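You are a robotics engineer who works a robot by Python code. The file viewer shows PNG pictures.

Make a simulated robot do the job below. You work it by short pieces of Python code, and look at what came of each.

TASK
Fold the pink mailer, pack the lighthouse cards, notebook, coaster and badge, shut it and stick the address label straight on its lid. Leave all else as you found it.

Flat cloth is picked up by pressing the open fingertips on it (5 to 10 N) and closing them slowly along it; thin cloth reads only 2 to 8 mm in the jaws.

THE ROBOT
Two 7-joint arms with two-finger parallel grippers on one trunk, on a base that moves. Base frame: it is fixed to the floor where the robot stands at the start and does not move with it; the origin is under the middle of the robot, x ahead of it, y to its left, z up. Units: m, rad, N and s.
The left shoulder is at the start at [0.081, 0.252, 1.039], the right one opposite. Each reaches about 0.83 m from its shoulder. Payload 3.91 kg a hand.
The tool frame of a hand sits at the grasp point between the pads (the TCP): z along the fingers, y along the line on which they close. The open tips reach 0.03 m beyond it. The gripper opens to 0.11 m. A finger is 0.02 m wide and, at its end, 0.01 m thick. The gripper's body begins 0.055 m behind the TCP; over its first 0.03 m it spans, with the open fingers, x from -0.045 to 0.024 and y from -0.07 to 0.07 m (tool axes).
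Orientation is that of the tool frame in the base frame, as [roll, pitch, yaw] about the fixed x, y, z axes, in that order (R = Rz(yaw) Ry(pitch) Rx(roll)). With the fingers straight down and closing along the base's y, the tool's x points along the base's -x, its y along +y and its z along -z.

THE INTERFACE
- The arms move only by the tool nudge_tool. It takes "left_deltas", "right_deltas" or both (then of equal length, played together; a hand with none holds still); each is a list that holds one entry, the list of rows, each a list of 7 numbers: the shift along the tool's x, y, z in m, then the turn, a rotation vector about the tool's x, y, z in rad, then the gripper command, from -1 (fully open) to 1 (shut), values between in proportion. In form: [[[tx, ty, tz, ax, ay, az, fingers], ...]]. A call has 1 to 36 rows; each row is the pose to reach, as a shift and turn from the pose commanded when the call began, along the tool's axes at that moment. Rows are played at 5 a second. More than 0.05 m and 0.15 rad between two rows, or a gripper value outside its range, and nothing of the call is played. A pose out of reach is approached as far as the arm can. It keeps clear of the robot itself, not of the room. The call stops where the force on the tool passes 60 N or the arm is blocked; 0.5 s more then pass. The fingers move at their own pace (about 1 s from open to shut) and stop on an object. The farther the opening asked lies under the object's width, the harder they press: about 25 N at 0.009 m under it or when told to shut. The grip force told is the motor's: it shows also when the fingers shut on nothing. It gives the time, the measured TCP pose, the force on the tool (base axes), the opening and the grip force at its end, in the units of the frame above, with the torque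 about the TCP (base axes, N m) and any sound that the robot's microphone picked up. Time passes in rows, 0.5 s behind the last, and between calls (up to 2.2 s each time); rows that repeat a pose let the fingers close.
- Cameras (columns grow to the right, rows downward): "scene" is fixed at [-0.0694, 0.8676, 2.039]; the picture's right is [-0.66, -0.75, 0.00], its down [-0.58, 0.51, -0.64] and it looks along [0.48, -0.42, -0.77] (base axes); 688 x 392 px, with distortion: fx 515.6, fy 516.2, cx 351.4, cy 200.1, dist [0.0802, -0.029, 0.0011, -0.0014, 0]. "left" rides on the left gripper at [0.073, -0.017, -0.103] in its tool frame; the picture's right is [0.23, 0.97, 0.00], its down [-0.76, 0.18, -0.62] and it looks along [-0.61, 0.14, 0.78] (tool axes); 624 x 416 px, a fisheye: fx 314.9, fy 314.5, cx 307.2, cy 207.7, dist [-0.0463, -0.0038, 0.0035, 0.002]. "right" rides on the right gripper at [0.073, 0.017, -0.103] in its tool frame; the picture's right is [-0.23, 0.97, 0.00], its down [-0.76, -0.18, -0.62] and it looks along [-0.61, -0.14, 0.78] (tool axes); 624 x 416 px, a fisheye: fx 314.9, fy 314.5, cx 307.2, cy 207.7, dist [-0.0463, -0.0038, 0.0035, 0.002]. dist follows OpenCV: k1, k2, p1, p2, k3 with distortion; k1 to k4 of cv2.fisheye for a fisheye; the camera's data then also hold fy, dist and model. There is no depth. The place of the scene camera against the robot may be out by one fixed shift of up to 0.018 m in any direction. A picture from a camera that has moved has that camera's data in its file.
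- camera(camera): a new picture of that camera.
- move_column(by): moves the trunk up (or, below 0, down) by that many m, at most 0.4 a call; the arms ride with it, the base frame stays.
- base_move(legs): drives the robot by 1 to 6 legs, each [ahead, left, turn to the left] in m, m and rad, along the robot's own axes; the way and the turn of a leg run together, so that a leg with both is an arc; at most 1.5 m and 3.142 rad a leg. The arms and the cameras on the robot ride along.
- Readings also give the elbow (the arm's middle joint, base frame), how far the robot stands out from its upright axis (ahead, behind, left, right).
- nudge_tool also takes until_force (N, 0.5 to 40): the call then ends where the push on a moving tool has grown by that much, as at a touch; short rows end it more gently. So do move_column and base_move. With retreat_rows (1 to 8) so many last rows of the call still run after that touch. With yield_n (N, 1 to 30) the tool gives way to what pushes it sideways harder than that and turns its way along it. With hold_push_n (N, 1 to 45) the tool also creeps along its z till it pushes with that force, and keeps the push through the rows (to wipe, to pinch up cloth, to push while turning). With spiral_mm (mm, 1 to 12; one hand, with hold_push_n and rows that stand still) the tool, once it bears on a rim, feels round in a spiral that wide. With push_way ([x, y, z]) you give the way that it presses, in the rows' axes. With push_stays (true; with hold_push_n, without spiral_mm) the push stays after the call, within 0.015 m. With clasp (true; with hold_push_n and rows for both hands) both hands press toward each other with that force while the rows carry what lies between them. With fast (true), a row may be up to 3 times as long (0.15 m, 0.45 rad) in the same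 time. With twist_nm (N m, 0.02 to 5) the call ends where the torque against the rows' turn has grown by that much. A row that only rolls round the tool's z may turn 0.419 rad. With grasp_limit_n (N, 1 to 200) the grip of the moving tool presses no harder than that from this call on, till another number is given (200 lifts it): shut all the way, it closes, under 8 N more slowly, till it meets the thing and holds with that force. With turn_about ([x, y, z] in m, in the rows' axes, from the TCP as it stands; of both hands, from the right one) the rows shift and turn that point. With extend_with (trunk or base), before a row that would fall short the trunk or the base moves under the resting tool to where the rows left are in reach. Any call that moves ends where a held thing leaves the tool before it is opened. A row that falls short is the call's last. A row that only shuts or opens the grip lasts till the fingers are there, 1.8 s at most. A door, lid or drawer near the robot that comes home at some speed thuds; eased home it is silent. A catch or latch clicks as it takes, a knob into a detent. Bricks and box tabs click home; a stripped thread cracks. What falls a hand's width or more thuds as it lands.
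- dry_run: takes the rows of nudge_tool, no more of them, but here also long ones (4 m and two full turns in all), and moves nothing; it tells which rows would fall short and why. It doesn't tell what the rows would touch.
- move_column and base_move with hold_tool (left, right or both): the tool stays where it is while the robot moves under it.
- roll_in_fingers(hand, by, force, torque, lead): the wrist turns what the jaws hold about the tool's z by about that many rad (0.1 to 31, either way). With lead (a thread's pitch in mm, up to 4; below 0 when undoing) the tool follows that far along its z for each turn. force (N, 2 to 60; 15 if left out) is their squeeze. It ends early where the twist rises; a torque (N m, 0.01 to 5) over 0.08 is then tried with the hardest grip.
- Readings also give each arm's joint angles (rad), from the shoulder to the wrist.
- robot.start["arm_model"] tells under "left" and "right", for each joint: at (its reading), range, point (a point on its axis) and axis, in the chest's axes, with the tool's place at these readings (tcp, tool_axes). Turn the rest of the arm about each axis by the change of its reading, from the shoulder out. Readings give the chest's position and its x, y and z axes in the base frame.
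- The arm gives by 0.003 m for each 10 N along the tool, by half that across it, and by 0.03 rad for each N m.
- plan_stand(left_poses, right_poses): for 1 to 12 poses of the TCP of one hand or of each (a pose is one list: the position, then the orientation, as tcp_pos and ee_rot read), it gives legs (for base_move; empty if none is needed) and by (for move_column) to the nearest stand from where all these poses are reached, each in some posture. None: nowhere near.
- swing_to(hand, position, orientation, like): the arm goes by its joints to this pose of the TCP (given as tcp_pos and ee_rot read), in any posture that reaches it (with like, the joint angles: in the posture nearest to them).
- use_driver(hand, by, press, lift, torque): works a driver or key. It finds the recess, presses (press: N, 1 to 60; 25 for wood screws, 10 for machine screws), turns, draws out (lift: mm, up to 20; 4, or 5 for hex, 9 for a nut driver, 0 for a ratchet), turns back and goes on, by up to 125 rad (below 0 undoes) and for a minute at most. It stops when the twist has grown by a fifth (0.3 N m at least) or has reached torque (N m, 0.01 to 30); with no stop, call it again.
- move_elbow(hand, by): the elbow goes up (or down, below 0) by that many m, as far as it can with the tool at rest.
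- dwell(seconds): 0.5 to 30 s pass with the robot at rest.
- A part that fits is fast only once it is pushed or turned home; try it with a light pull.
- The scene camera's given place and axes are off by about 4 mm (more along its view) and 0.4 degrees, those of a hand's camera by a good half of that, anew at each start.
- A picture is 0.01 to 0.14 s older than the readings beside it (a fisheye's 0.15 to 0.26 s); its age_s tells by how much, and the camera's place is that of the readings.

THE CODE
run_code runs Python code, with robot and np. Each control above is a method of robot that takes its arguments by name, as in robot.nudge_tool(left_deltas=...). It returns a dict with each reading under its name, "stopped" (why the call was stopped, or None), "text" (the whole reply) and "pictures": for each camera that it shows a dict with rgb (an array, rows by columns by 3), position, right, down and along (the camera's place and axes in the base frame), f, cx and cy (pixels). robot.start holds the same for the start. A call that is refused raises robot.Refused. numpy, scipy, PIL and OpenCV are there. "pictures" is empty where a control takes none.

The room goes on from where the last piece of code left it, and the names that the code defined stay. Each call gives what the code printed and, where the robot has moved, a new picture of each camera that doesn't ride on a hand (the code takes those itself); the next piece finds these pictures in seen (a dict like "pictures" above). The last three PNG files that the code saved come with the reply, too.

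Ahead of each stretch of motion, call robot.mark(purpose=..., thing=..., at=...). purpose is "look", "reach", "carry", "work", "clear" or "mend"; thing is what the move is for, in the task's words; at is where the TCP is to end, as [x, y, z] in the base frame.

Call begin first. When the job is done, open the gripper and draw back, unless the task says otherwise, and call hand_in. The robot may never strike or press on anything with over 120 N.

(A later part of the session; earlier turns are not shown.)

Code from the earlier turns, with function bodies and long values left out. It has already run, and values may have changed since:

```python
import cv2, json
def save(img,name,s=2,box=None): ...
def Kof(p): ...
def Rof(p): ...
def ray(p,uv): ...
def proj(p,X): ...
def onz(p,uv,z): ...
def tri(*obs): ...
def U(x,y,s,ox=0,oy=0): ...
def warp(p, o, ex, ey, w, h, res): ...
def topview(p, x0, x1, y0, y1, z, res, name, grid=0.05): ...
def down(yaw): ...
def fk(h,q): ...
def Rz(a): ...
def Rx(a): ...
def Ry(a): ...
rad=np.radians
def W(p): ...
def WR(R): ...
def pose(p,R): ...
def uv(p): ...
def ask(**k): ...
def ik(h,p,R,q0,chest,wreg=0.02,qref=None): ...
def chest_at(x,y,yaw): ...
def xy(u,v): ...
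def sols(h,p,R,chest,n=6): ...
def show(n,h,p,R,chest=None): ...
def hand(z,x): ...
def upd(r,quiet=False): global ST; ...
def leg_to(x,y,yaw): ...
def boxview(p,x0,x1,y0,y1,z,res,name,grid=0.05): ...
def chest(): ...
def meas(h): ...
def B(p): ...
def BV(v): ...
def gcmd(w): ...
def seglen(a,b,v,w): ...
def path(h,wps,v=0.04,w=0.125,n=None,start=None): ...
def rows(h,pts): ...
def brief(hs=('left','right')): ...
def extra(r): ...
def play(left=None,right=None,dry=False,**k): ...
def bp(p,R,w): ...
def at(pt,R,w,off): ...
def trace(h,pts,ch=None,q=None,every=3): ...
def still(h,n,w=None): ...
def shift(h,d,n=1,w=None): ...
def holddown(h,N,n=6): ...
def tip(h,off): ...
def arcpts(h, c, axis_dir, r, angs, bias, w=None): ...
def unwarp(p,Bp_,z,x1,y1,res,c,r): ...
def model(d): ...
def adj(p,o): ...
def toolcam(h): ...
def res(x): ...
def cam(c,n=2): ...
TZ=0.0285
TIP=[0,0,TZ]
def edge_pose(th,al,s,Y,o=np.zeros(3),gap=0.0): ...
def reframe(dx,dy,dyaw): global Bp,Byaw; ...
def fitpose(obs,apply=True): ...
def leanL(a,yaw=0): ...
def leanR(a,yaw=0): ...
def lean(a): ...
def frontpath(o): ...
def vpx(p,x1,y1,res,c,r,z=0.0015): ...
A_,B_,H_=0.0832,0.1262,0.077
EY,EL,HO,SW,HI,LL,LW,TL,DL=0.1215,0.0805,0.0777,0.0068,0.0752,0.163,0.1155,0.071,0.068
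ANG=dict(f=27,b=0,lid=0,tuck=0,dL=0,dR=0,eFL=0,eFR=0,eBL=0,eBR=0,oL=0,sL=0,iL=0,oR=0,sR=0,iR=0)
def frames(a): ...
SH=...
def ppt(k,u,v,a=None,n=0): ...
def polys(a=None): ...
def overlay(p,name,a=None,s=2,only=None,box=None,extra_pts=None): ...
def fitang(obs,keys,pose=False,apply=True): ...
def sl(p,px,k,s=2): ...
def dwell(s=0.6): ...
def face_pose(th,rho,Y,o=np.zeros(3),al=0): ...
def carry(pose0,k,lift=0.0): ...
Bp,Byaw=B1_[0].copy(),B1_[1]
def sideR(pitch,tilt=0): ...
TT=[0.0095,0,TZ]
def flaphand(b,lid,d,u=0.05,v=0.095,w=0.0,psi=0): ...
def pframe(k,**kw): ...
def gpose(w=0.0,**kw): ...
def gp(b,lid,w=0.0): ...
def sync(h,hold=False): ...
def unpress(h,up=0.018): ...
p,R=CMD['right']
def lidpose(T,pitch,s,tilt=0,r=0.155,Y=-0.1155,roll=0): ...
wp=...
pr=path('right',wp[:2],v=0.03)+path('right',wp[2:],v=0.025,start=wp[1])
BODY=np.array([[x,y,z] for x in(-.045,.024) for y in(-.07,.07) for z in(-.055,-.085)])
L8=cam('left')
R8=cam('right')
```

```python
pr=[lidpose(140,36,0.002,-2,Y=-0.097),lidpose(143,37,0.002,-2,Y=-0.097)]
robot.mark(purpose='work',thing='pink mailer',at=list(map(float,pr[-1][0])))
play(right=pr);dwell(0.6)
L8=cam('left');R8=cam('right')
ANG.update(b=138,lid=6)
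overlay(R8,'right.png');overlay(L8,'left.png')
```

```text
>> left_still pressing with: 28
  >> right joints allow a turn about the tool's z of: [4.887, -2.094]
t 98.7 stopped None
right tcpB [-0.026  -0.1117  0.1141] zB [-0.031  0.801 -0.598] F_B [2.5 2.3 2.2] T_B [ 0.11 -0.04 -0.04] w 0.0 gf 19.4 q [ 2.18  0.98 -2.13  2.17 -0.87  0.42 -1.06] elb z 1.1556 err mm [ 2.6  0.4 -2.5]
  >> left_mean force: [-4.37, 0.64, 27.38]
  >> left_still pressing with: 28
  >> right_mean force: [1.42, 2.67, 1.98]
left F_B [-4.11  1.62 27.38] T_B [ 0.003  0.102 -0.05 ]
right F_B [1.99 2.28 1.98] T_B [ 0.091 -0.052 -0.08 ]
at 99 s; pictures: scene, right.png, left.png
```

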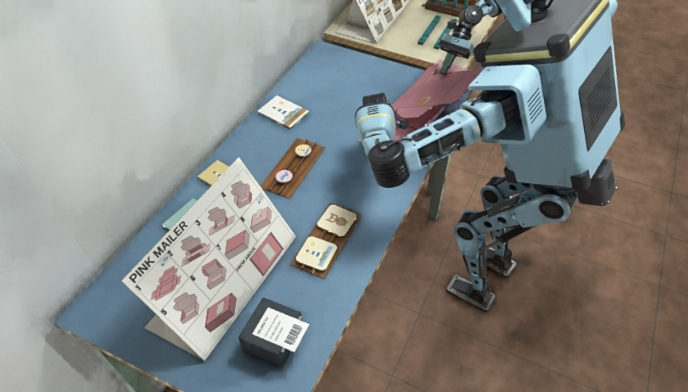

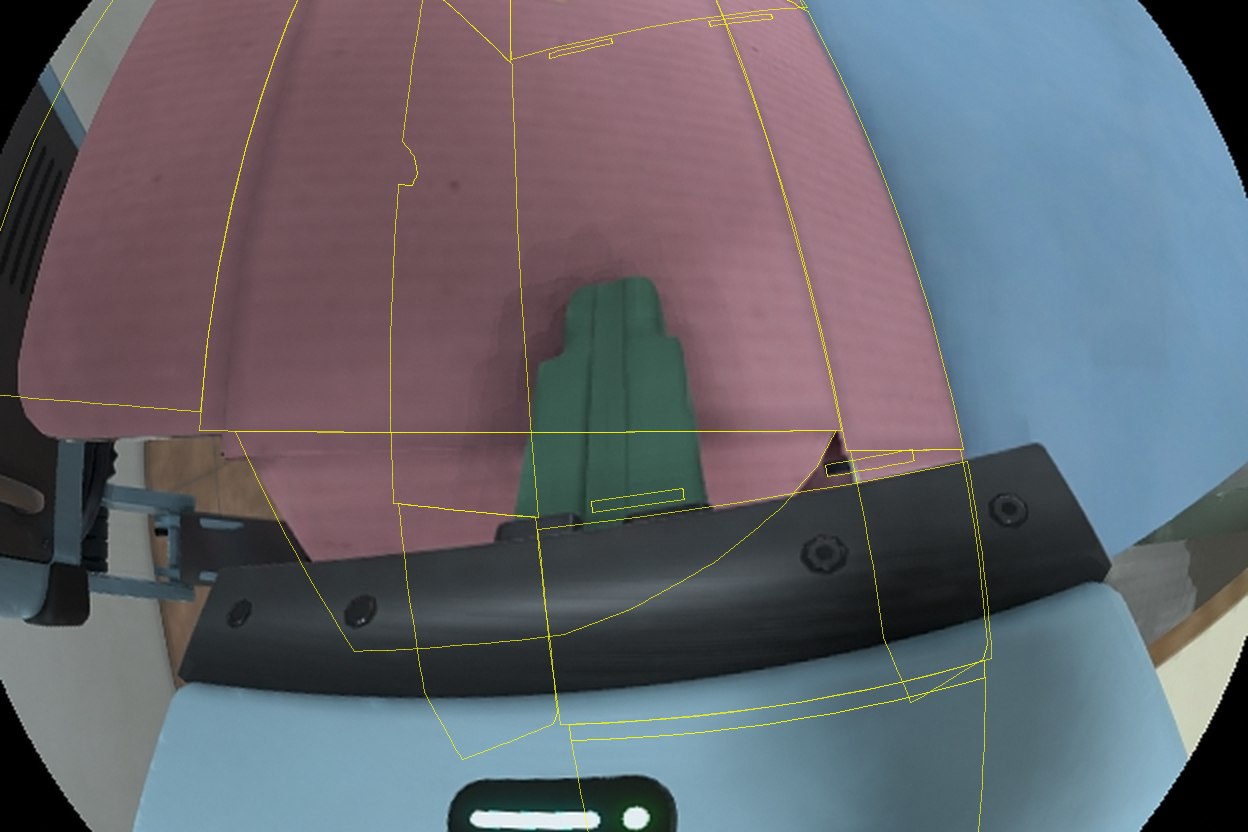

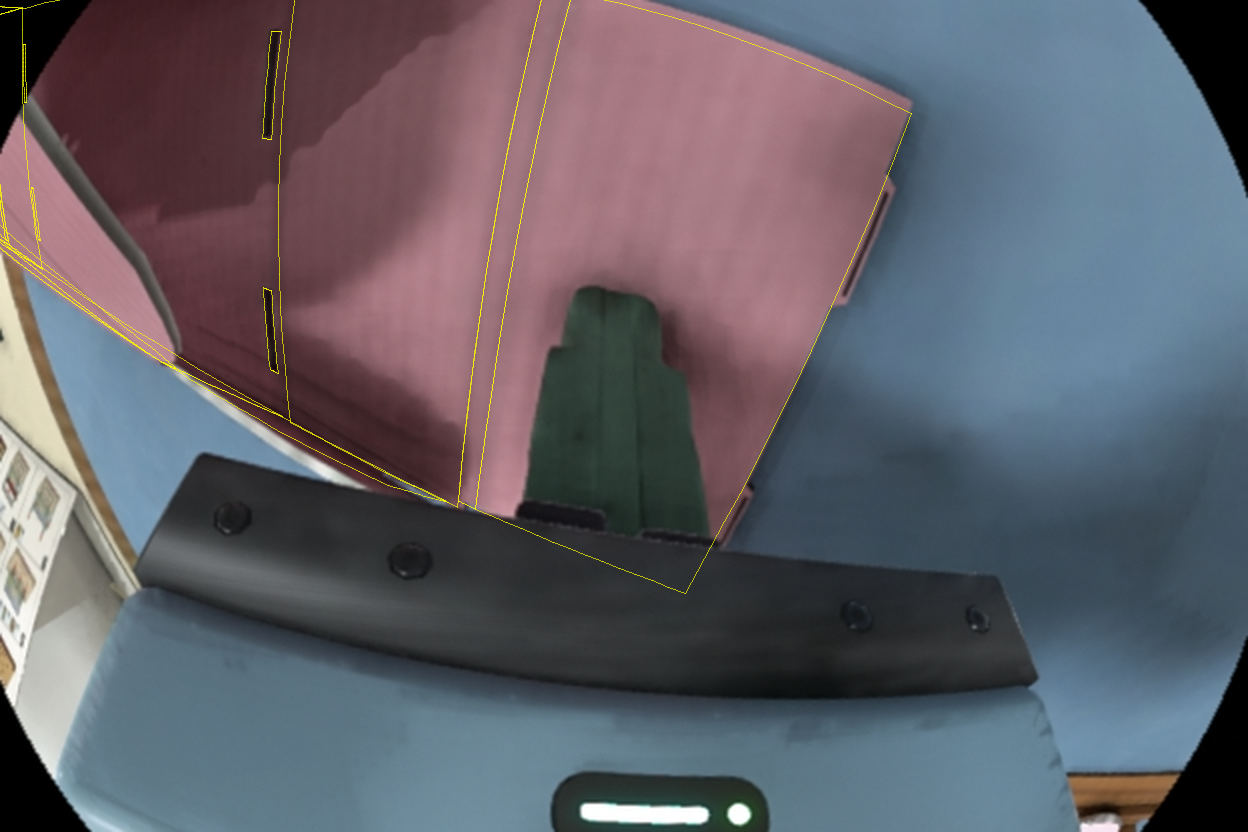

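```python
from matplotlib.path import Path as MP
```

```text
Traceback (most recent call last):
  File "code59", line 2, in <module>
    from matplotlib.path import Path as MP
ModuleNotFoundError: No module named 'matplotlib'
at 99 s; pictures: none, as the robot has not moved
```

```python
def grid2(poly,st=0.005):
    P=np.array(poly,np.float32);lo,hi=P.min(0),P.max(0);pts=[]
    for u in np.arange(lo[0],hi[0],st):
        for v in np.arange(lo[1],hi[1],st):
            if cv2.pointPolygonTest((P*1000).reshape(-1,1,2),(float(u*1000),float(v*1000)),False)>=0: pts.append((u,v))
    for i in range(len(P)):
        a,b=P[i],P[(i+1)%len(P)];pts+=list(np.linspace(a,b,max(2,int(np.linalg.norm(b-a)/0.003))))
    return np.array(pts)
GR={k:grid2(v) for k,v in SH.items()}
def cloud(a):
    F=frames(a);return {k:F[k][0]+GR[k][:,:1]*F[k][1]+GR[k][:,1:]*F[k][2] for k in GR}
def parts(h,w):
    cy=0.017 if h=='right' else -0.017
    P={}
    for n,s in(('+',1),('-',-1)):
        P['tip'+n]=([0,s*(w/2+0.0045),0.019],[0.0095,0.0045,0.0095]);P['fin'+n]=([0,s*(w/2+0.008),-0.023],[0.0095,0.008,0.032])
    P['body']=([-0.0095,0,-0.09],[0.0355,0.07,0.035]);P['neck']=([0,0,-0.14],[0.04,0.04,0.02]);P['wrist']=([0,0,-0.195],[0.052,0.052,0.045]);P['cam']=([0.08,cy,-0.112],[0.02,0.019,0.02])
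    return P
CORN=np.array([[i,j,k] for i in(-1,1) for j in(-1,1) for k in(-1,1)])
def clear(h,ps,a=None,skip=(),top=3,tips=True):
    p,R,w=ps;pb=B(p);Rb=Rz(-Byaw)@R;out=[]
    C=cloud(a or ANG);C={k:(c-pb)@Rb for k,c in C.items()}
    for n,(c,e) in parts(h,w).items():
        if not tips and n[:3]=='tip': continue
        out.append(((pb+(c+CORN*e)@Rb.T)[:,2].min(),n,'table'))
        for k,Q in C.items():
            if k in skip: continue
            d=np.abs(Q-c)-e;out.append(((np.linalg.norm(np.maximum(d,0),axis=1)+np.minimum(d.max(1),0)).min()-0.001,n,k))
    out.sort();return ' '.join('%s/%s %.0f'%(n,k,d*1000) for d,n,k in out[:top])
def hh(pl,pr):
    best=(9,)
    for n,(c,e) in parts('left',pl[2]).items():
        g=np.array([[i,j,k] for i in(-1,-.5,0,.5,1) for j in(-1,-.5,0,.5,1) for k in(-1,0,1)]);Q=((c+g*e)@pl[1].T+pl[0]-pr[0])@pr[1]
        for m,(c2,e2) in parts('right',pr[2]).items():
            d=np.abs(Q-c2)-e2;best=min(best,((np.linalg.norm(np.maximum(d,0),axis=1)+np.minimum(d.max(1),0)).min(),n,m))
    return 'hands %s/%s %.0f'%(best[1],best[2],best[0]*1000)
wp=[lidpose(124,32,0.002,-4,Y=-0.097),lidpose(108,28,0.002,-6,Y=-0.097),lidpose(90,26,0.002,-8,Y=-0.098),lidpose(72,27,0.004,-8,Y=-0.102),lidpose(61,29,0.002,-8,Y=-0.12),at([0.158,-0.185,0.10],sideR(35,-10),0,TIP)]
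pr=path('right',wp,v=0.032)
robot.mark(purpose='clear',thing='pink mailer',at=list(map(float,pr[-1][0])))
play(right=pr)
L8=cam('left');R8=cam('right')
ANG.update(b=76,lid=0)
overlay(R8,'right.png');overlay(L8,'left.png');overlay(cam('scene',3),'b.png',s=8,box=(330,10,490,150))
```

```text
>> left_still pressing with: 28
  >> right joints allow a turn about the tool's z of: [4.887, -1.571]
t 102.4 stopped None
right tcpB [ 0.1656 -0.208   0.1153] zB [-0.173  0.811 -0.559] F_B [-0.3  0.2  0.7] T_B [-0.02  0.01  0.04] w 0.0 gf 20.1 q [ 1.91  0.7  -1.76  1.09 -0.51  1.27 -1.59] elb z 1.106 err mm [ 2.7  0.  -0.8]
at 102 s; pictures: scene, right.png, left.png, b.png
```

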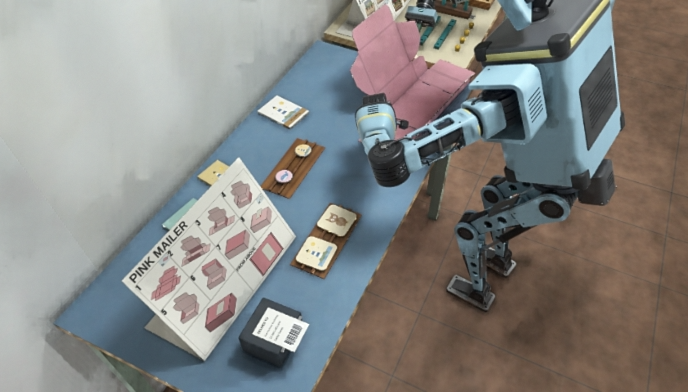

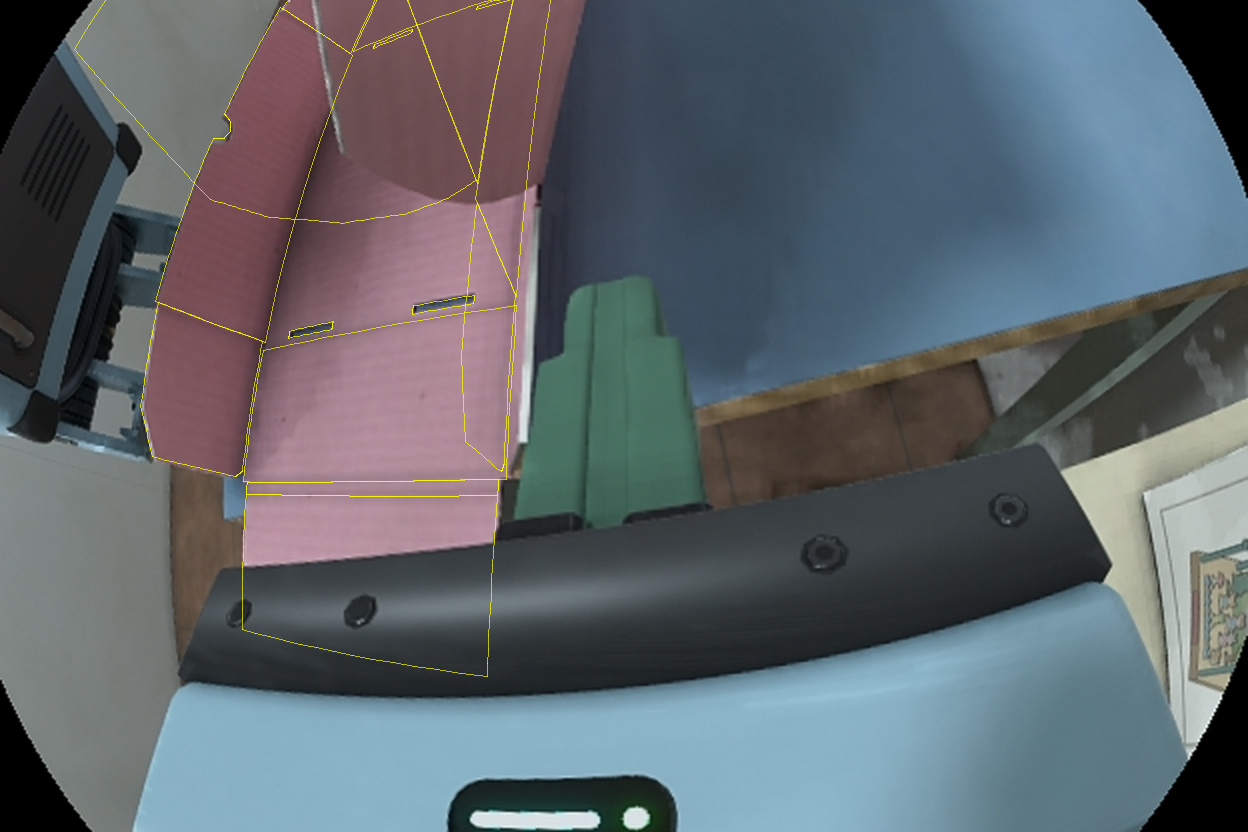

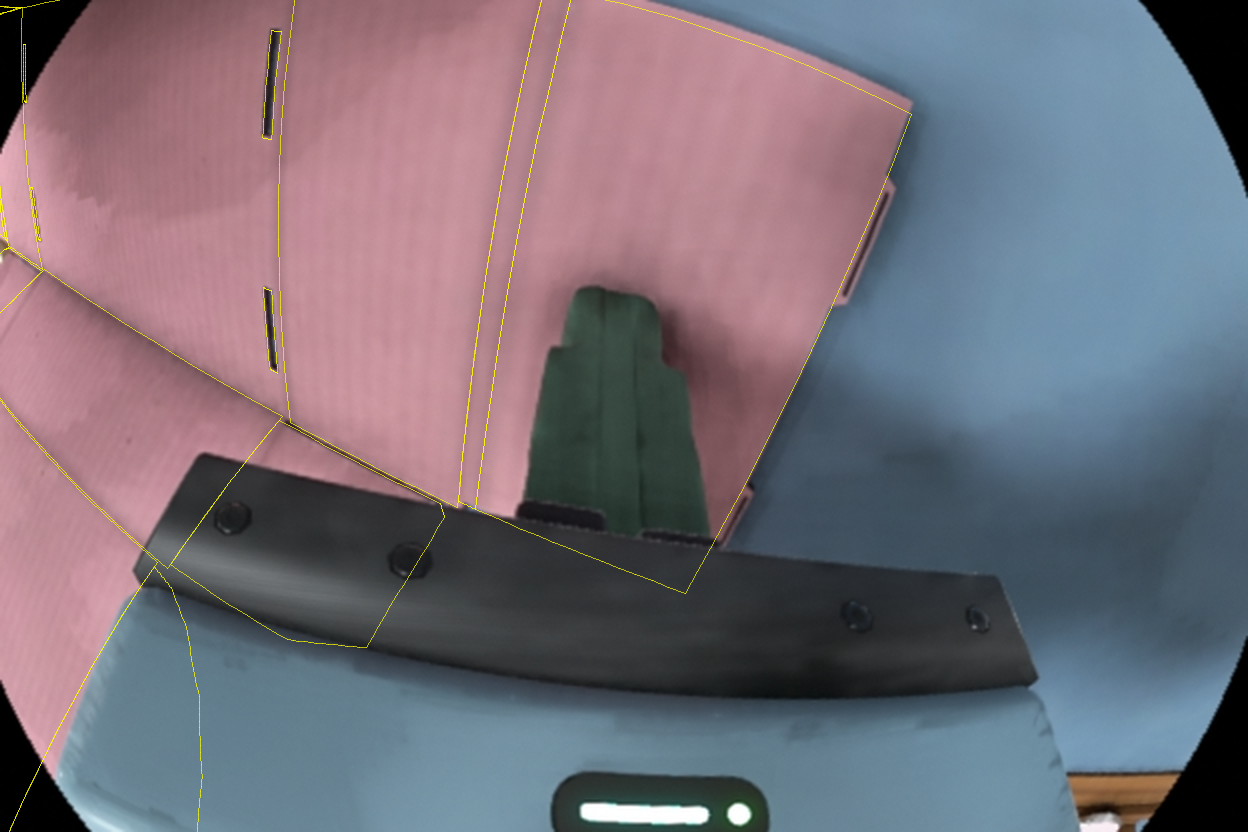

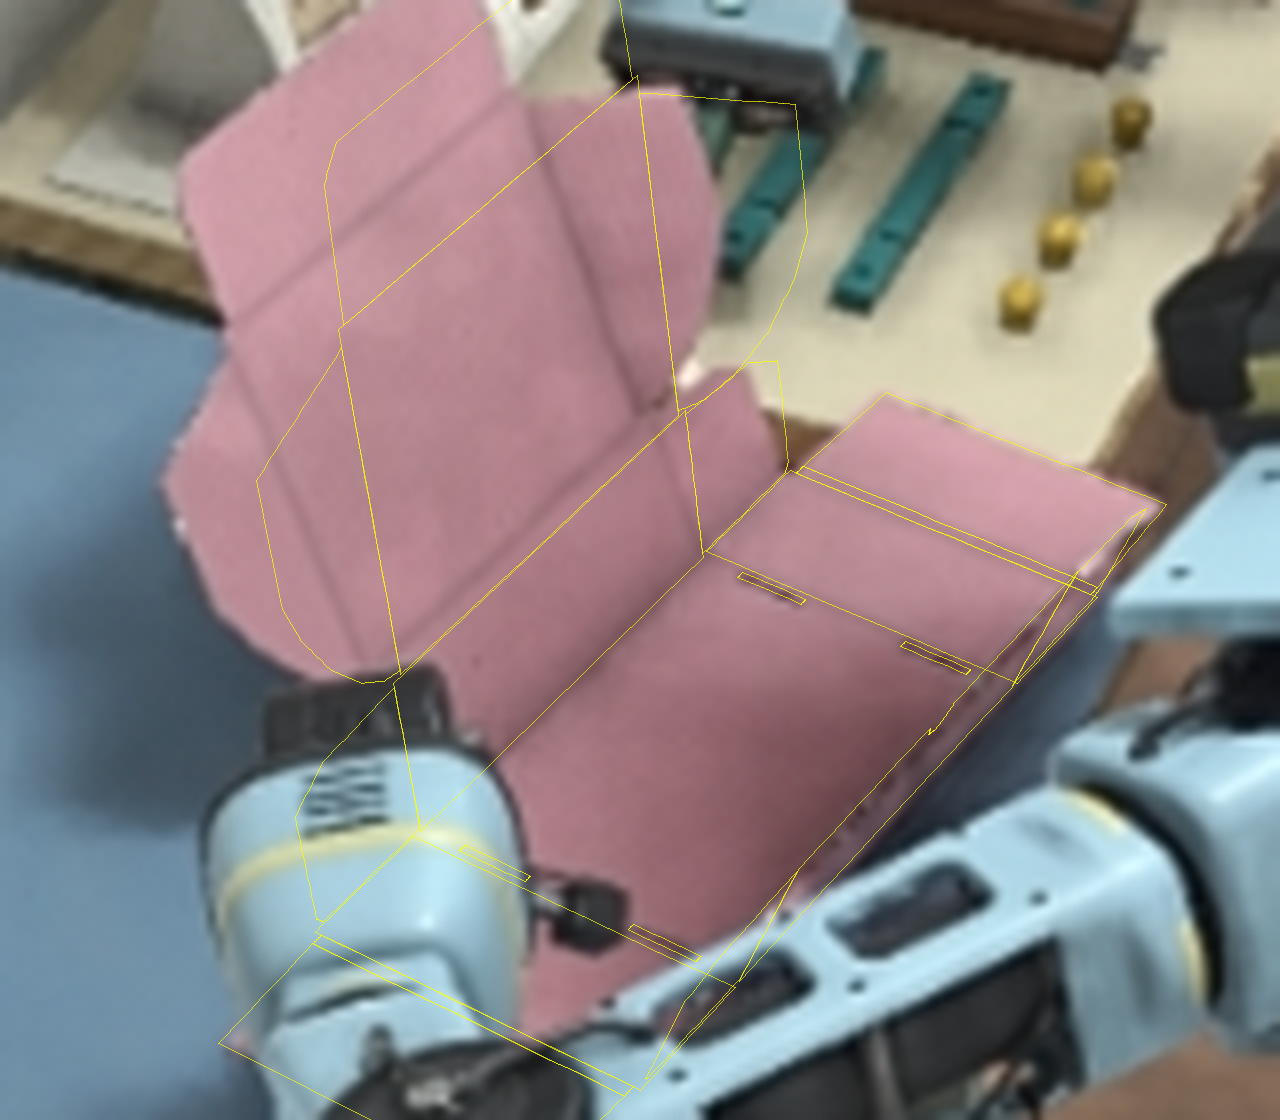

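```python
S8=cam('scene',3)
fitang([sl(R8,(444,304),'BR'),sl(R8,(311,330),'FR'),(R8,U(539,185,2),'lid',0,-LW),(R8,U(522,443,2),'eBR',EL,0.0595),(R8,U(343,153,2),'dR',DL,0.074),(S8,U(515,95,8,330,10),'lid',LL,-LW),(S8,U(228,322,8,330,10),'lid',LL,LW),(S8,U(165,478,8,330,10),'dL',DL,0.134),(S8,U(680,92,8,330,10),'dR',DL,0.134)],['b','lid','dR'],pose=True)
overlay(R8,'right.png')
```

```text
pose mm,deg [-0.55 -0.66  0.55] {'b': np.float64(60.1), 'lid': np.float64(1.6), 'dR': np.float64(43.4)} res px [-0.3  0.5 -0.2  0.9  0.9 -0.8 -0.7 -0.5 -0.1 -0.   0.7 -1.8 -0.4  1.2 -0.9 -0.3  0.3 -1.9]
at 102 s; pictures: right.png
```

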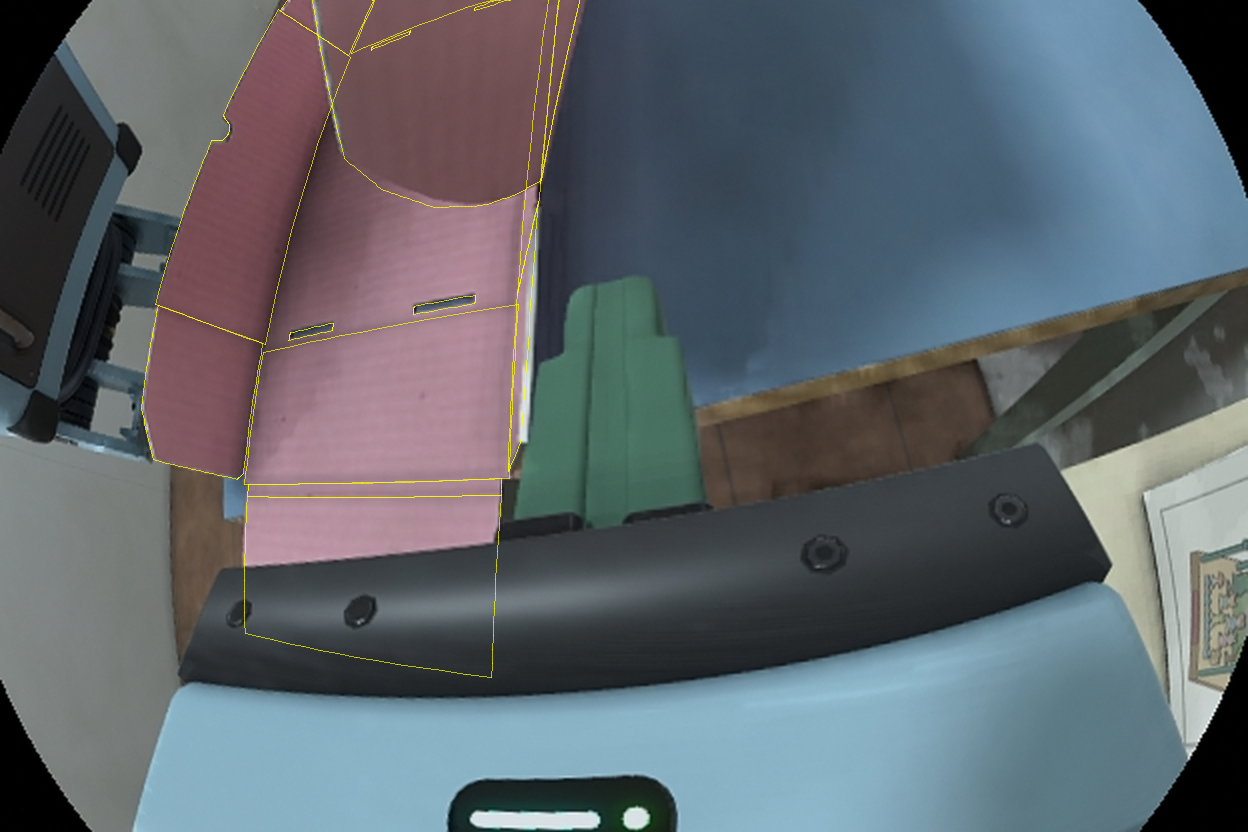

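```python
def earpose(k,phi,z,x=(0,0,1),u=0.062,v=0.035,gap=0.0,**kw):
    a=dict(ANG,**kw);a[k]=phi;o,e,s,n=frames(a)[k];R=hand(z,x)
    kk=n@R; sup=0.0095*abs(kk[0])+0.008*abs(kk[1])
    return at(o+u*e+v*s-n*(sup+0.0015+gap),R,0.0,TIP),a
BR=[earpose('eBR',0,(-.25,.8,-.55),gap=0.008),earpose('eBR',25,(-.2,.78,-.58),b=66),earpose('eBR',50,(-.1,.75,-.62),b=68),earpose('eBR',75,(0.05,.72,-.66),b=65),earpose('eBR',100,(0.2,.68,-.7),b=61),earpose('eBR',120,(0.3,.65,-.7),b=58),earpose('eBR',135,(0.35,.62,-.7),b=56)]
for ps,a in BR: print(a['eBR'],B(ps[0]+ps[1]@TIP).round(3),clear('right',ps,a,top=5,tips=False))
print()
ANG2=dict(eBR=68)
FR=[earpose('eFR',0,(.2,.6,-.78),gap=0.008,**ANG2),earpose('eFR',25,(.18,.58,-.8),f=82,**ANG2),earpose('eFR',50,(.14,.55,-.82),f=82,**ANG2),earpose('eFR',75,(0.08,.5,-.86),f=78,**ANG2),earpose('eFR',100,(0.0,.45,-.89),f=74,**ANG2),earpose('eFR',120,(-0.04,.4,-.9),f=71,**ANG2),earpose('eFR',135,(-0.06,.36,-.92),f=70,**ANG2)]
for ps,a in FR: print(a['eFR'],B(ps[0]+ps[1]@TIP).round(3),clear('right',ps,a,top=5,tips=False))
sync('right')
pr=path('right',[x[0] for x in BR],v=0.02);q=trace('right',pr);play(right=pr,dry=True)
trace('right',path('right',[x[0] for x in FR],start=pr[-1]),q=q)
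```

```text
0 [ 0.119 -0.184  0.021] fin-/eBR 1 fin+/eBR 13 fin+/table 24 fin-/table 24 body/iR 28
25 [ 0.085 -0.183  0.039] fin-/eBR 2 fin+/eBR 12 fin-/sR 40 fin-/oR 40 fin-/iR 40
50 [ 0.06  -0.171  0.048] fin-/eBR 8 fin+/eBR 14 cam/dR 31 fin+/oR 51 fin-/oR 51
75 [ 0.046 -0.148  0.057] fin-/eBR 12 fin+/eBR 15 body/dR 35 cam/dR 40 fin+/dR 47
100 [ 0.045 -0.119  0.062] fin-/eBR 15 fin+/eBR 17 body/dR 18 fin+/dR 51 cam/dR 55
120 [ 0.054 -0.096  0.061] body/dR 16 fin+/eBR 17 fin-/eBR 18 fin+/b 54 body/eFR 55
135 [ 0.063 -0.082  0.057] body/dR 16 fin+/eBR 17 fin-/eBR 20 fin+/b 48 fin+/lid 54

0 [-0.112 -0.184  0.03 ] fin+/eFR 1 fin-/eFR 16 fin+/table 39 fin-/table 39 fin+/oR 41
25 [-0.074 -0.183  0.038] fin+/eFR 2 fin-/eFR 12 fin-/oR 45 fin+/oR 45 fin+/sR 45
50 [-0.049 -0.171  0.041] fin+/eFR 6 fin-/eFR 13 fin-/oR 50 fin+/oR 50 fin+/sR 51
75 [-0.035 -0.148  0.047] fin+/eFR 9 fin-/eFR 10 fin+/eBR 46 fin-/f 52 body/eBR 52
100 [-0.032 -0.122  0.052] fin-/eFR 9 fin+/eFR 12 body/eBR 37 fin+/eBR 44 fin-/f 52
120 [-0.038 -0.101  0.054] fin-/eFR 8 fin+/eFR 14 body/eBR 27 fin-/f 50 body/eFR 58
135 [-0.046 -0.086  0.052] fin-/eFR 7 fin+/eFR 15 body/eBR 26 fin-/f 44 body/f 53
   0 [ 1.85  0.68 -1.75  1.04 -0.51  1.28 -1.68] err 0.0000 elbowB [-0.09 -0.44  0.29]
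   3 [ 1.76  0.68 -1.75  1.05 -0.53  1.28 -1.85] err 0.0000 elbowB [-0.1  -0.44  0.26]
   6 [ 1.84  0.88 -1.8   1.46 -0.62  1.05 -1.68] err 0.0000 elbowB [-0.13 -0.49  0.29]
   9 [ 2.03  1.   -1.99  1.9  -0.9   0.59 -1.14] err 0.0002 elbowB [-0.16 -0.52  0.33]
   12 [ 2.2   0.85 -2.2   2.1  -1.97  0.29  0.29] err 0.0000 elbowB [-0.12 -0.49  0.36]
   13 [ 2.06  0.84 -2.04  2.1  -2.2   0.43  0.55] err 0.0000 elbowB [-0.12 -0.48  0.33]
14 rows: every row is in reach
   0 [ 2.02  0.95 -2.04  2.24 -2.31  0.48  0.57] err 0.0000 elbowB [-0.15 -0.51  0.32]
   3 [ 2.    1.19 -2.16  2.46 -2.41  0.5   0.46] err 0.0000 elbowB [-0.22 -0.55  0.32]
   4 [ 2.03  1.24 -2.22  2.48 -2.38  0.48  0.38] err 0.0016 elbowB [-0.23 -0.56  0.32]
   5 [ 2.08  1.28 -2.29  2.48 -2.31  0.45  0.27] err 0.0062 elbowB [-0.24 -0.56  0.33]
   6 [ 2.13  1.3  -2.35  2.48 -2.24  0.44  0.17] err 0.0084 elbowB [-0.25 -0.57  0.33]
   7 [ 2.18  1.32 -2.4   2.48 -2.18  0.43  0.09] err 0.0088 elbowB [-0.26 -0.57  0.33]
   8 [ 2.21  1.32 -2.43  2.48 -2.12  0.44  0.02] err 0.0082 elbowB [-0.26 -0.57  0.34]
   9 [ 2.23  1.32 -2.44  2.48 -2.08  0.45 -0.01] err 0.0071 elbowB [-0.26 -0.57  0.34]
   12 [ 2.33  1.13 -2.4   2.35 -1.8   0.48 -0.13] err 0.0000 elbowB [-0.2  -0.54  0.37]
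   15 [ 2.36  0.89 -2.33  2.25 -1.6   0.55 -0.23] err 0.0000 elbowB [-0.14 -0.5   0.39]
   18 [ 2.36  0.74 -2.27  2.2  -1.47  0.62 -0.36] err 0.0000 elbowB [-0.11 -0.46  0.41]
   20 [ 2.36  0.61 -2.25  2.19 -1.47  0.67 -0.35] err 0.0000 elbowB [-0.09 -0.42  0.41]
at 102 s; pictures: scene
```

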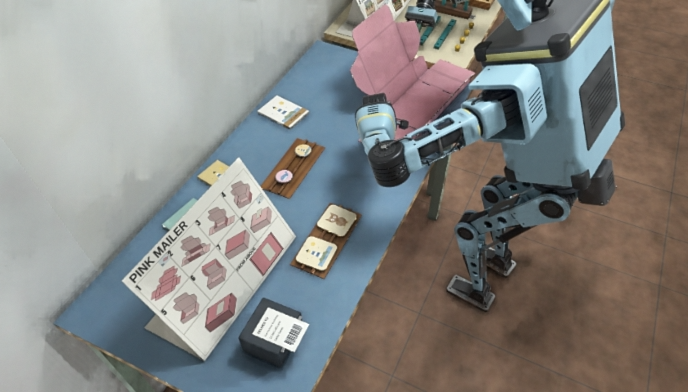

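```python
BR[-1]=earpose('eBR',133,(0.3,.62,-.7),b=57)
FR=[earpose('eFR',0,(.07,.76,-.64),gap=0.012,**ANG2),earpose('eFR',25,(.08,.72,-.68),f=81,gap=0.002,**ANG2),earpose('eFR',50,(.08,.66,-.74),f=81,**ANG2),earpose('eFR',75,(0.05,.58,-.8),f=78,**ANG2),earpose('eFR',100,(0.0,.5,-.86),f=74,**ANG2),earpose('eFR',120,(-0.04,.44,-.9),f=72,**ANG2),earpose('eFR',133,(-0.06,.4,-.92),f=71,**ANG2)]
for ps,a in FR: print(a['eFR'],B(ps[0]+ps[1]@TIP).round(3),clear('right',ps,a,top=4,tips=False))
p1=path('right',[at([0.135,-0.19,0.045],hand((-.22,.8,-.55),(0,0,1)),0,TIP),BR[0][0]],v=0.03)
p2=path('right',[x[0] for x in BR[1:]],v=0.02,start=p1[-1])
back=[earpose('eBR',105,(0.2,.68,-.7),b=60)[0],earpose('eBR',70,(0.1,.72,-.66),b=60,gap=0.003)[0],at([0.01,-0.205,0.058],hand((.07,.76,-.64),(0,0,1)),0,TIP),at([-0.075,-0.228,0.045],hand((.07,.76,-.64),(0,0,1)),0,TIP),at([-0.116,-0.218,0.034],hand((.07,.76,-.64),(0,0,1)),0,TIP),FR[0][0]]
p3=path('right',back,v=0.035,start=p2[-1])
print([clear('right',x,dict(ANG,eBR=65),top=1) for x in p3])
pr=p1+p2+p3;print(len(p1),len(p2),len(p3));q=trace('right',pr,every=5);trace('right',path('right',[x[0] for x in FR[1:]],start=pr[-1]),q=q);play(right=pr,dry=True)
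```

```text
0 [-0.115 -0.184  0.029] fin+/eFR 2 fin-/eFR 17 fin+/table 34 fin-/table 34
25 [-0.076 -0.184  0.038] fin+/eFR 2 fin-/eFR 15 fin-/oR 42 fin-/sR 42
50 [-0.05  -0.171  0.042] fin+/eFR 6 fin-/eFR 14 fin+/oR 48 fin-/oR 48
75 [-0.035 -0.148  0.047] fin+/eFR 10 fin-/eFR 12 fin+/eBR 45 body/eBR 52
100 [-0.032 -0.121  0.052] fin-/eFR 10 fin+/eFR 13 body/eBR 36 fin+/eBR 44
120 [-0.037 -0.101  0.053] fin-/eFR 8 fin+/eFR 14 body/eBR 26 fin-/f 49
133 [-0.044 -0.088  0.052] fin-/eFR 7 fin+/eFR 15 body/eBR 22 fin-/f 44
['fin+/eBR 5', 'fin+/eBR -9', 'tip-/eBR 1', 'tip-/eBR 25', 'tip+/eBR 48', 'tip-/iR 45', 'tip-/eFR 37', 'tip-/eFR 15', 'tip+/eFR 16', 'fin+/eFR 2']
3 10 10
   0 [ 1.86  0.7  -1.75  1.07 -0.52  1.29 -1.71] err 0.0000 elbowB [-0.09 -0.44  0.29]
   5 [ 1.85  0.9  -1.81  1.51 -0.64  1.   -1.64] err 0.0000 elbowB [-0.14 -0.49  0.29]
   10 [ 2.32  0.85 -2.35  2.06 -1.29  0.21 -0.45] err 0.0000 elbowB [-0.13 -0.49  0.39]
   15 [ 2.01  1.04 -1.97  1.9  -0.94  0.57 -1.09] err 0.0000 elbowB [-0.17 -0.52  0.32]
   20 [ 1.91  1.48 -2.02  2.24 -1.02  0.59 -1.29] err 0.0000 elbowB [-0.31 -0.58  0.32]
   22 [ 1.87  1.41 -2.08  2.35 -1.26  0.44 -1.07] err 0.0001 elbowB [-0.29 -0.57  0.31]
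   0 [ 1.93  1.35 -2.05  2.29 -1.29  0.49 -0.94] err 0.0000 elbowB [-0.26 -0.57  0.32]
   3 [ 2.12  0.95 -2.03  2.21 -1.55  0.71 -0.41] err 0.0001 elbowB [-0.15 -0.51  0.35]
   5 [ 2.16  0.74 -2.02  2.18 -1.56  0.83 -0.36] err 0.0000 elbowB [-0.1  -0.46  0.36]
23 rows: every row is in reach
at 102 s; pictures: scene
```

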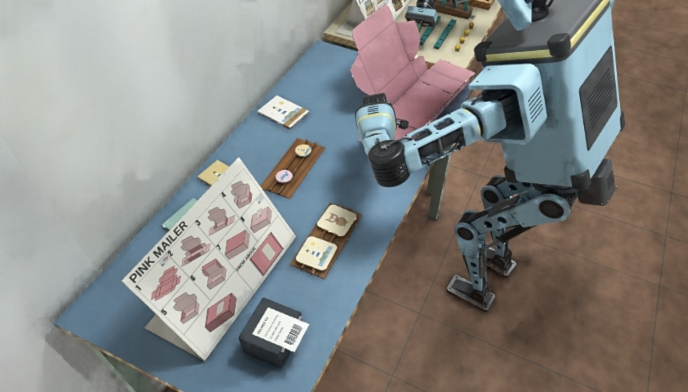

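```python
robot.mark(purpose='work',thing='pink mailer',at=list(map(float,p2[-1][0])))
play(right=p1+p2)
L8=cam('left');R8=cam('right')
overlay(R8,'right.png',BR[-1][1]);overlay(L8,'left.png',BR[-1][1])
```

```text
>> left_still pressing with: 28
  >> right joints allow a turn about the tool's z of: [2.967, -4.363]
t 106.3 stopped None
right tcpB [ 0.0504 -0.101   0.077 ] zB [ 0.306  0.628 -0.716] F_B [0.  0.  0.5] T_B [-0.02 -0.   -0.02] w 0.0 gf 19.8 q [ 2.17  0.8  -2.15  2.09 -2.08  0.36  0.45] elb z 1.1584 err mm [-1.3  1.1 -1.1]
at 106 s; pictures: scene, right.png, left.png
```

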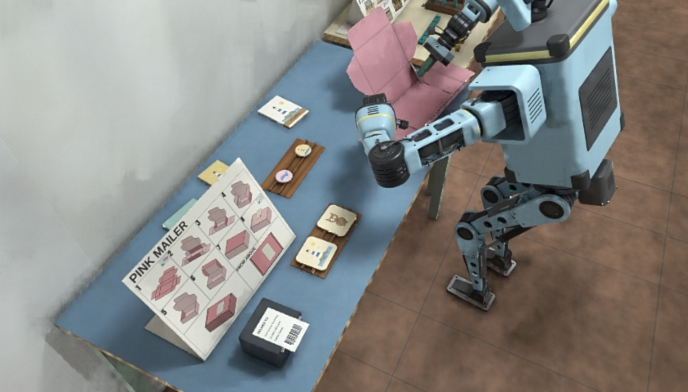

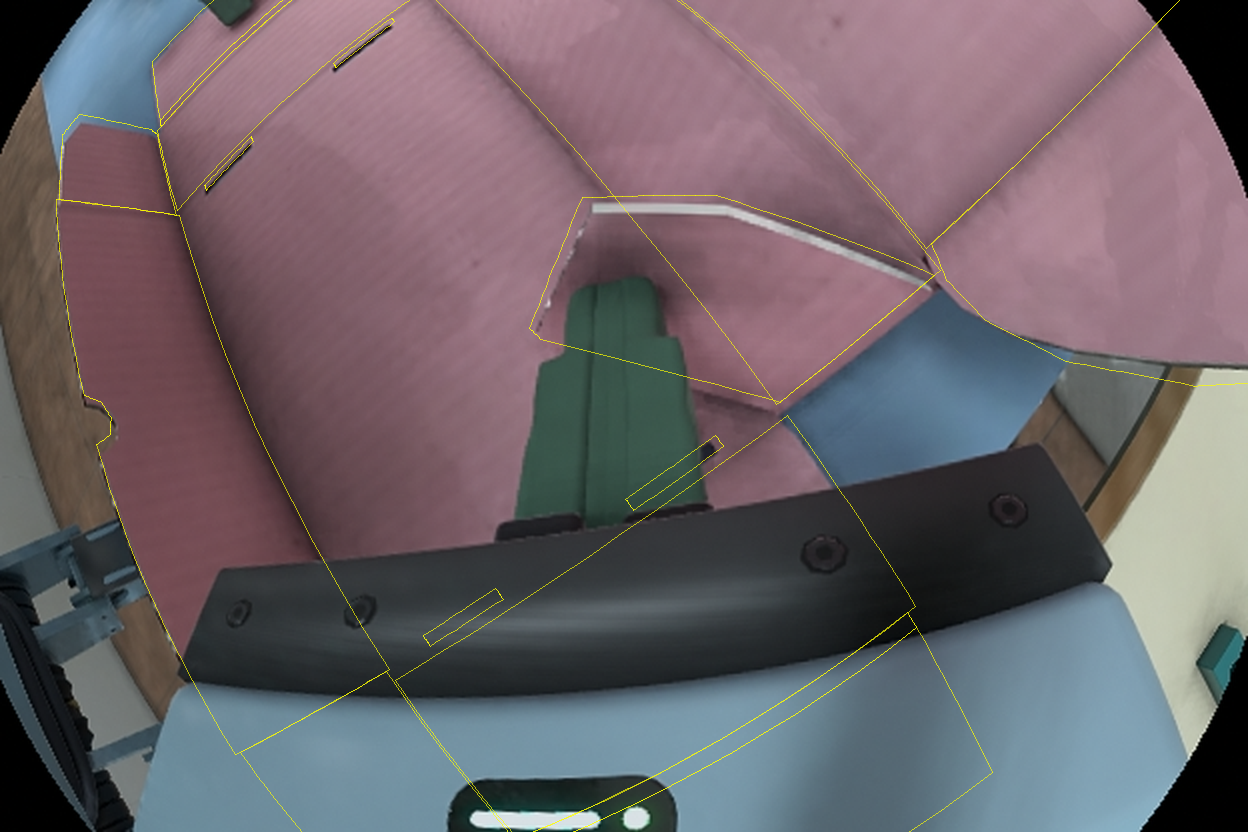

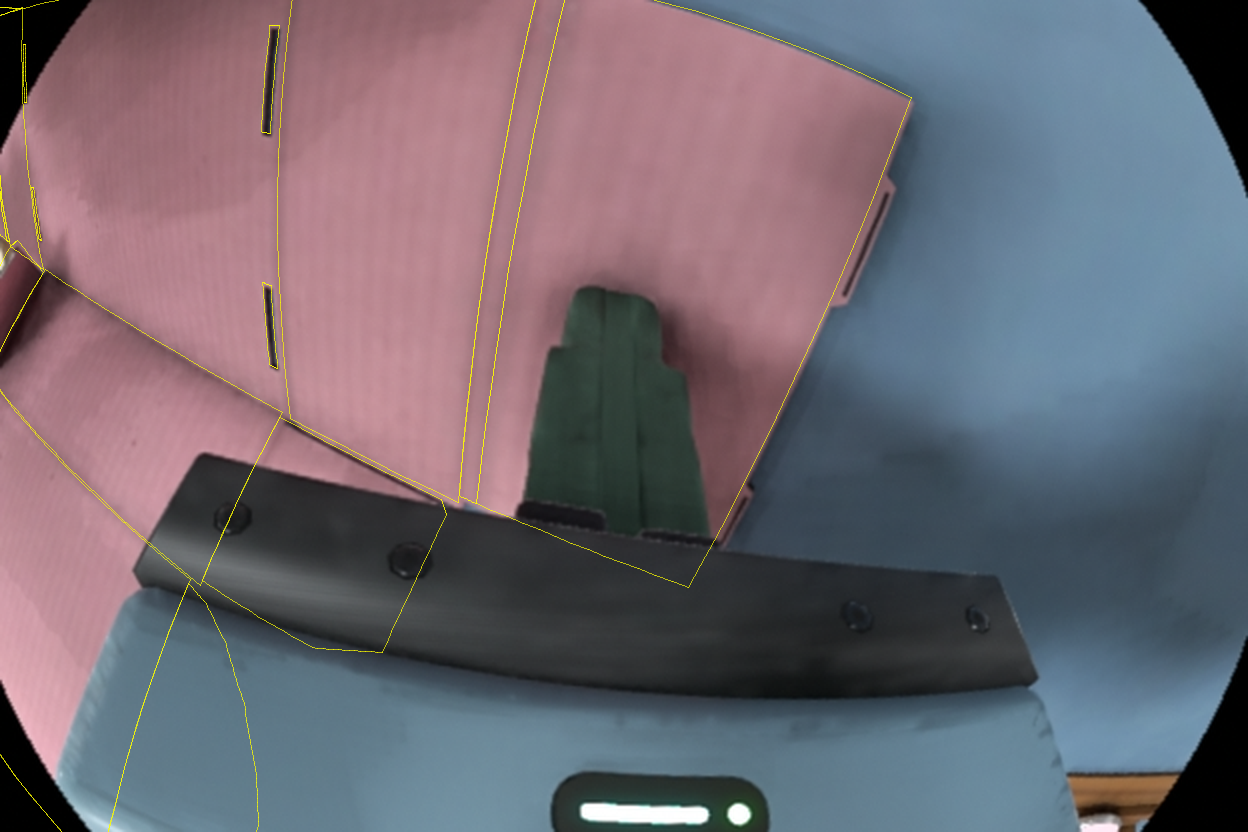

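```python
robot.mark(purpose='reach',thing='pink mailer',at=list(map(float,p3[-1][0])))
play(right=p3)
R8=cam('right');ANG.update(eBR=68)
overlay(R8,'right.png')
```

```text
>> left_still pressing with: 28
  >> right joints allow a turn about the tool's z of: [4.014, -1.92]
t 109.2 stopped None
right tcpB [-0.1197 -0.2026  0.0454] zB [ 0.073  0.756 -0.65 ] F_B [ 0.3  0.8 -0.7] T_B [ 0.01  0.01 -0.04] w 0.0 gf 19.6 q [ 1.77  1.42 -1.97  2.37 -1.35  0.45 -0.98] elb z 1.1077 err mm [-2.7  2.6 -1.9]
at 109 s; pictures: scene, right.png
```

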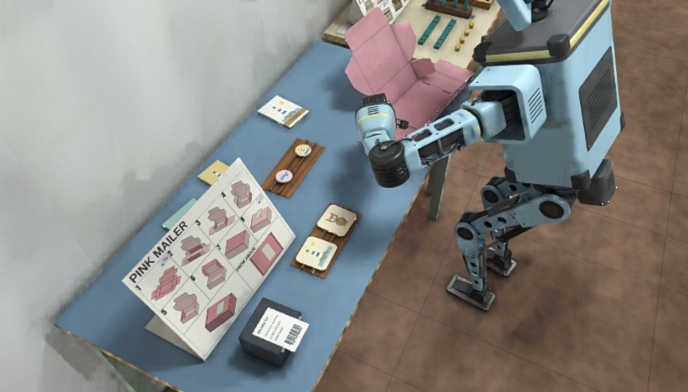

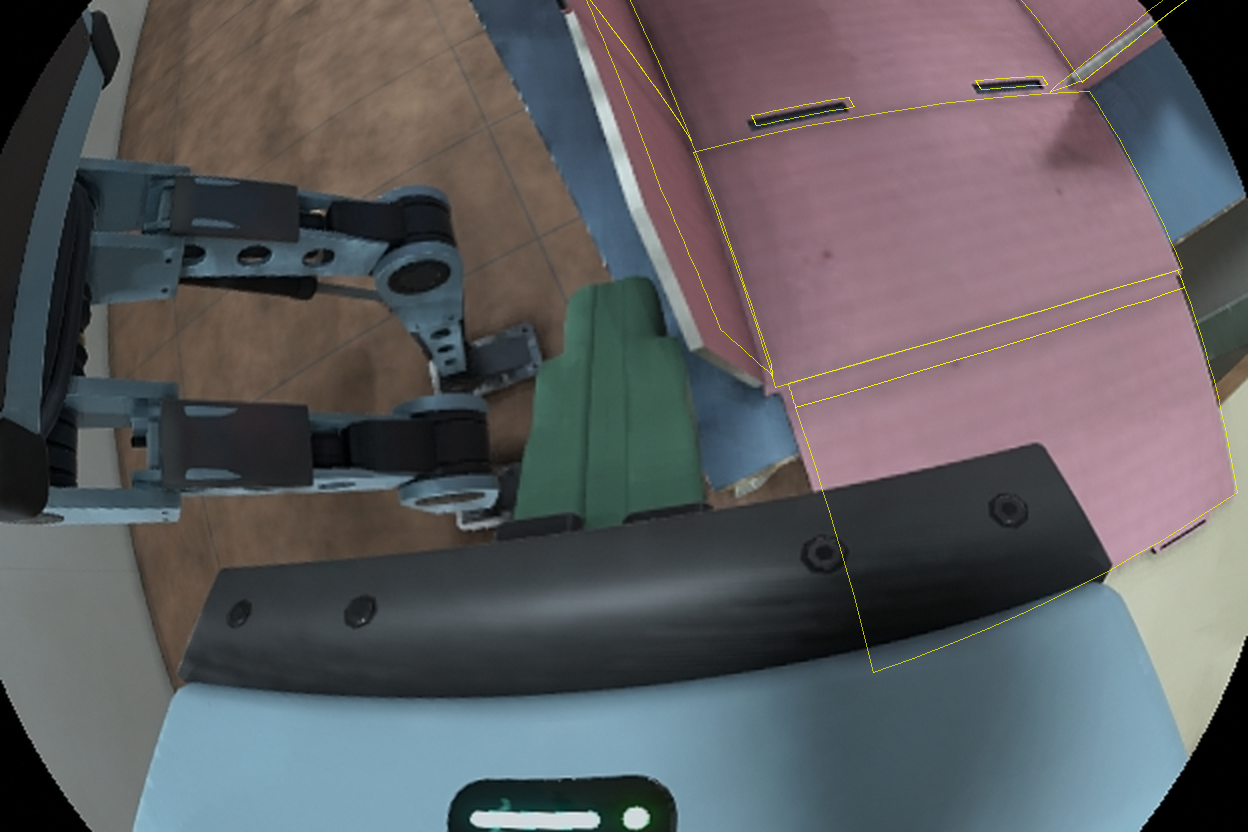

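```python
fitang([sl(R8,(799,114),'FR'),sl(R8,(1009,86),'BR'),(R8,U(1181,274,2),'oR',HO,.084),(R8,U(770,392,2),'oR',HO,-.084),(R8,U(570,12,2),'f',H_,-EY),(R8,U(695,350,2),'eFR',EL,0.0595),(R8,U(1076,76,2),'eBR',EL,0.004)],['f','eFR','eBR'],pose=True)
sync('right');ANG['eFR']=0
ANG2={}
FR=[earpose('eFR',8,(.07,.76,-.64),f=77,gap=0.003),earpose('eFR',25,(.08,.72,-.68),f=80,gap=0.002),earpose('eFR',50,(.08,.66,-.74),f=80),earpose('eFR',75,(0.05,.58,-.8),f=77),earpose('eFR',100,(0.0,.5,-.86),f=73),earpose('eFR',120,(-0.04,.44,-.9),f=71),earpose('eFR',134,(-0.06,.4,-.92),f=70)]
pr=path('right',[x[0] for x in FR],v=0.02)
robot.mark(purpose='work',thing='pink mailer',at=list(map(float,pr[-1][0])))
play(right=pr);dwell(2);dwell(4)
R8=cam('right');overlay(R8,'right.png',FR[-1][1])
```

```text
pose mm,deg [-0.95 -1.4   0.38] {'f': np.float64(71.9), 'eFR': np.float64(-1.9), 'eBR': np.float64(68.0)} res px [  3.3   0.2   2.7  -0.7   1.6  -1.7   4.7   0.8  -3.4  -6.    0.1   0.4 -11.    8.4]
  >> left_still pressing with: 28
  >> right joints allow a turn about the tool's z of: [3.316, -2.618]
t 111.6 stopped None
right tcpB [-0.0444 -0.1007  0.0797] zB [-0.06   0.399 -0.915] F_B [ 0.2 -0.9  0.5] T_B [ 0.06 -0.01 -0.02] w 0.0 gf 19.4 q [ 2.12  0.77 -1.96  2.2  -1.56  0.88 -0.37] elb z 1.15 err mm [-0.6 -2.3  1.4]
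  >> left_mean force: [-3.45, 0.52, 28.74]
  >> left_still pressing with: 28
  >> right_mean force: [0.42, -0.22, 0.7]
left F_B [-3.22  1.34 28.74] T_B [ 0.002  0.092 -0.03 ]
right F_B [ 0.35 -0.32  0.7 ] T_B [ 0.017  0.027 -0.02 ]
  >> left_mean force: [-3.31, 0.64, 28.77]
  >> left_still pressing with: 28
  >> right_mean force: [0.33, -0.33, 0.43]
left F_B [-3.06  1.43 28.77] T_B [ 0.01  0.08 -0.02]
right F_B [ 0.24 -0.4   0.43] T_B [0.002 0.01  0.01 ]
at 118 s; pictures: scene, right.png
```

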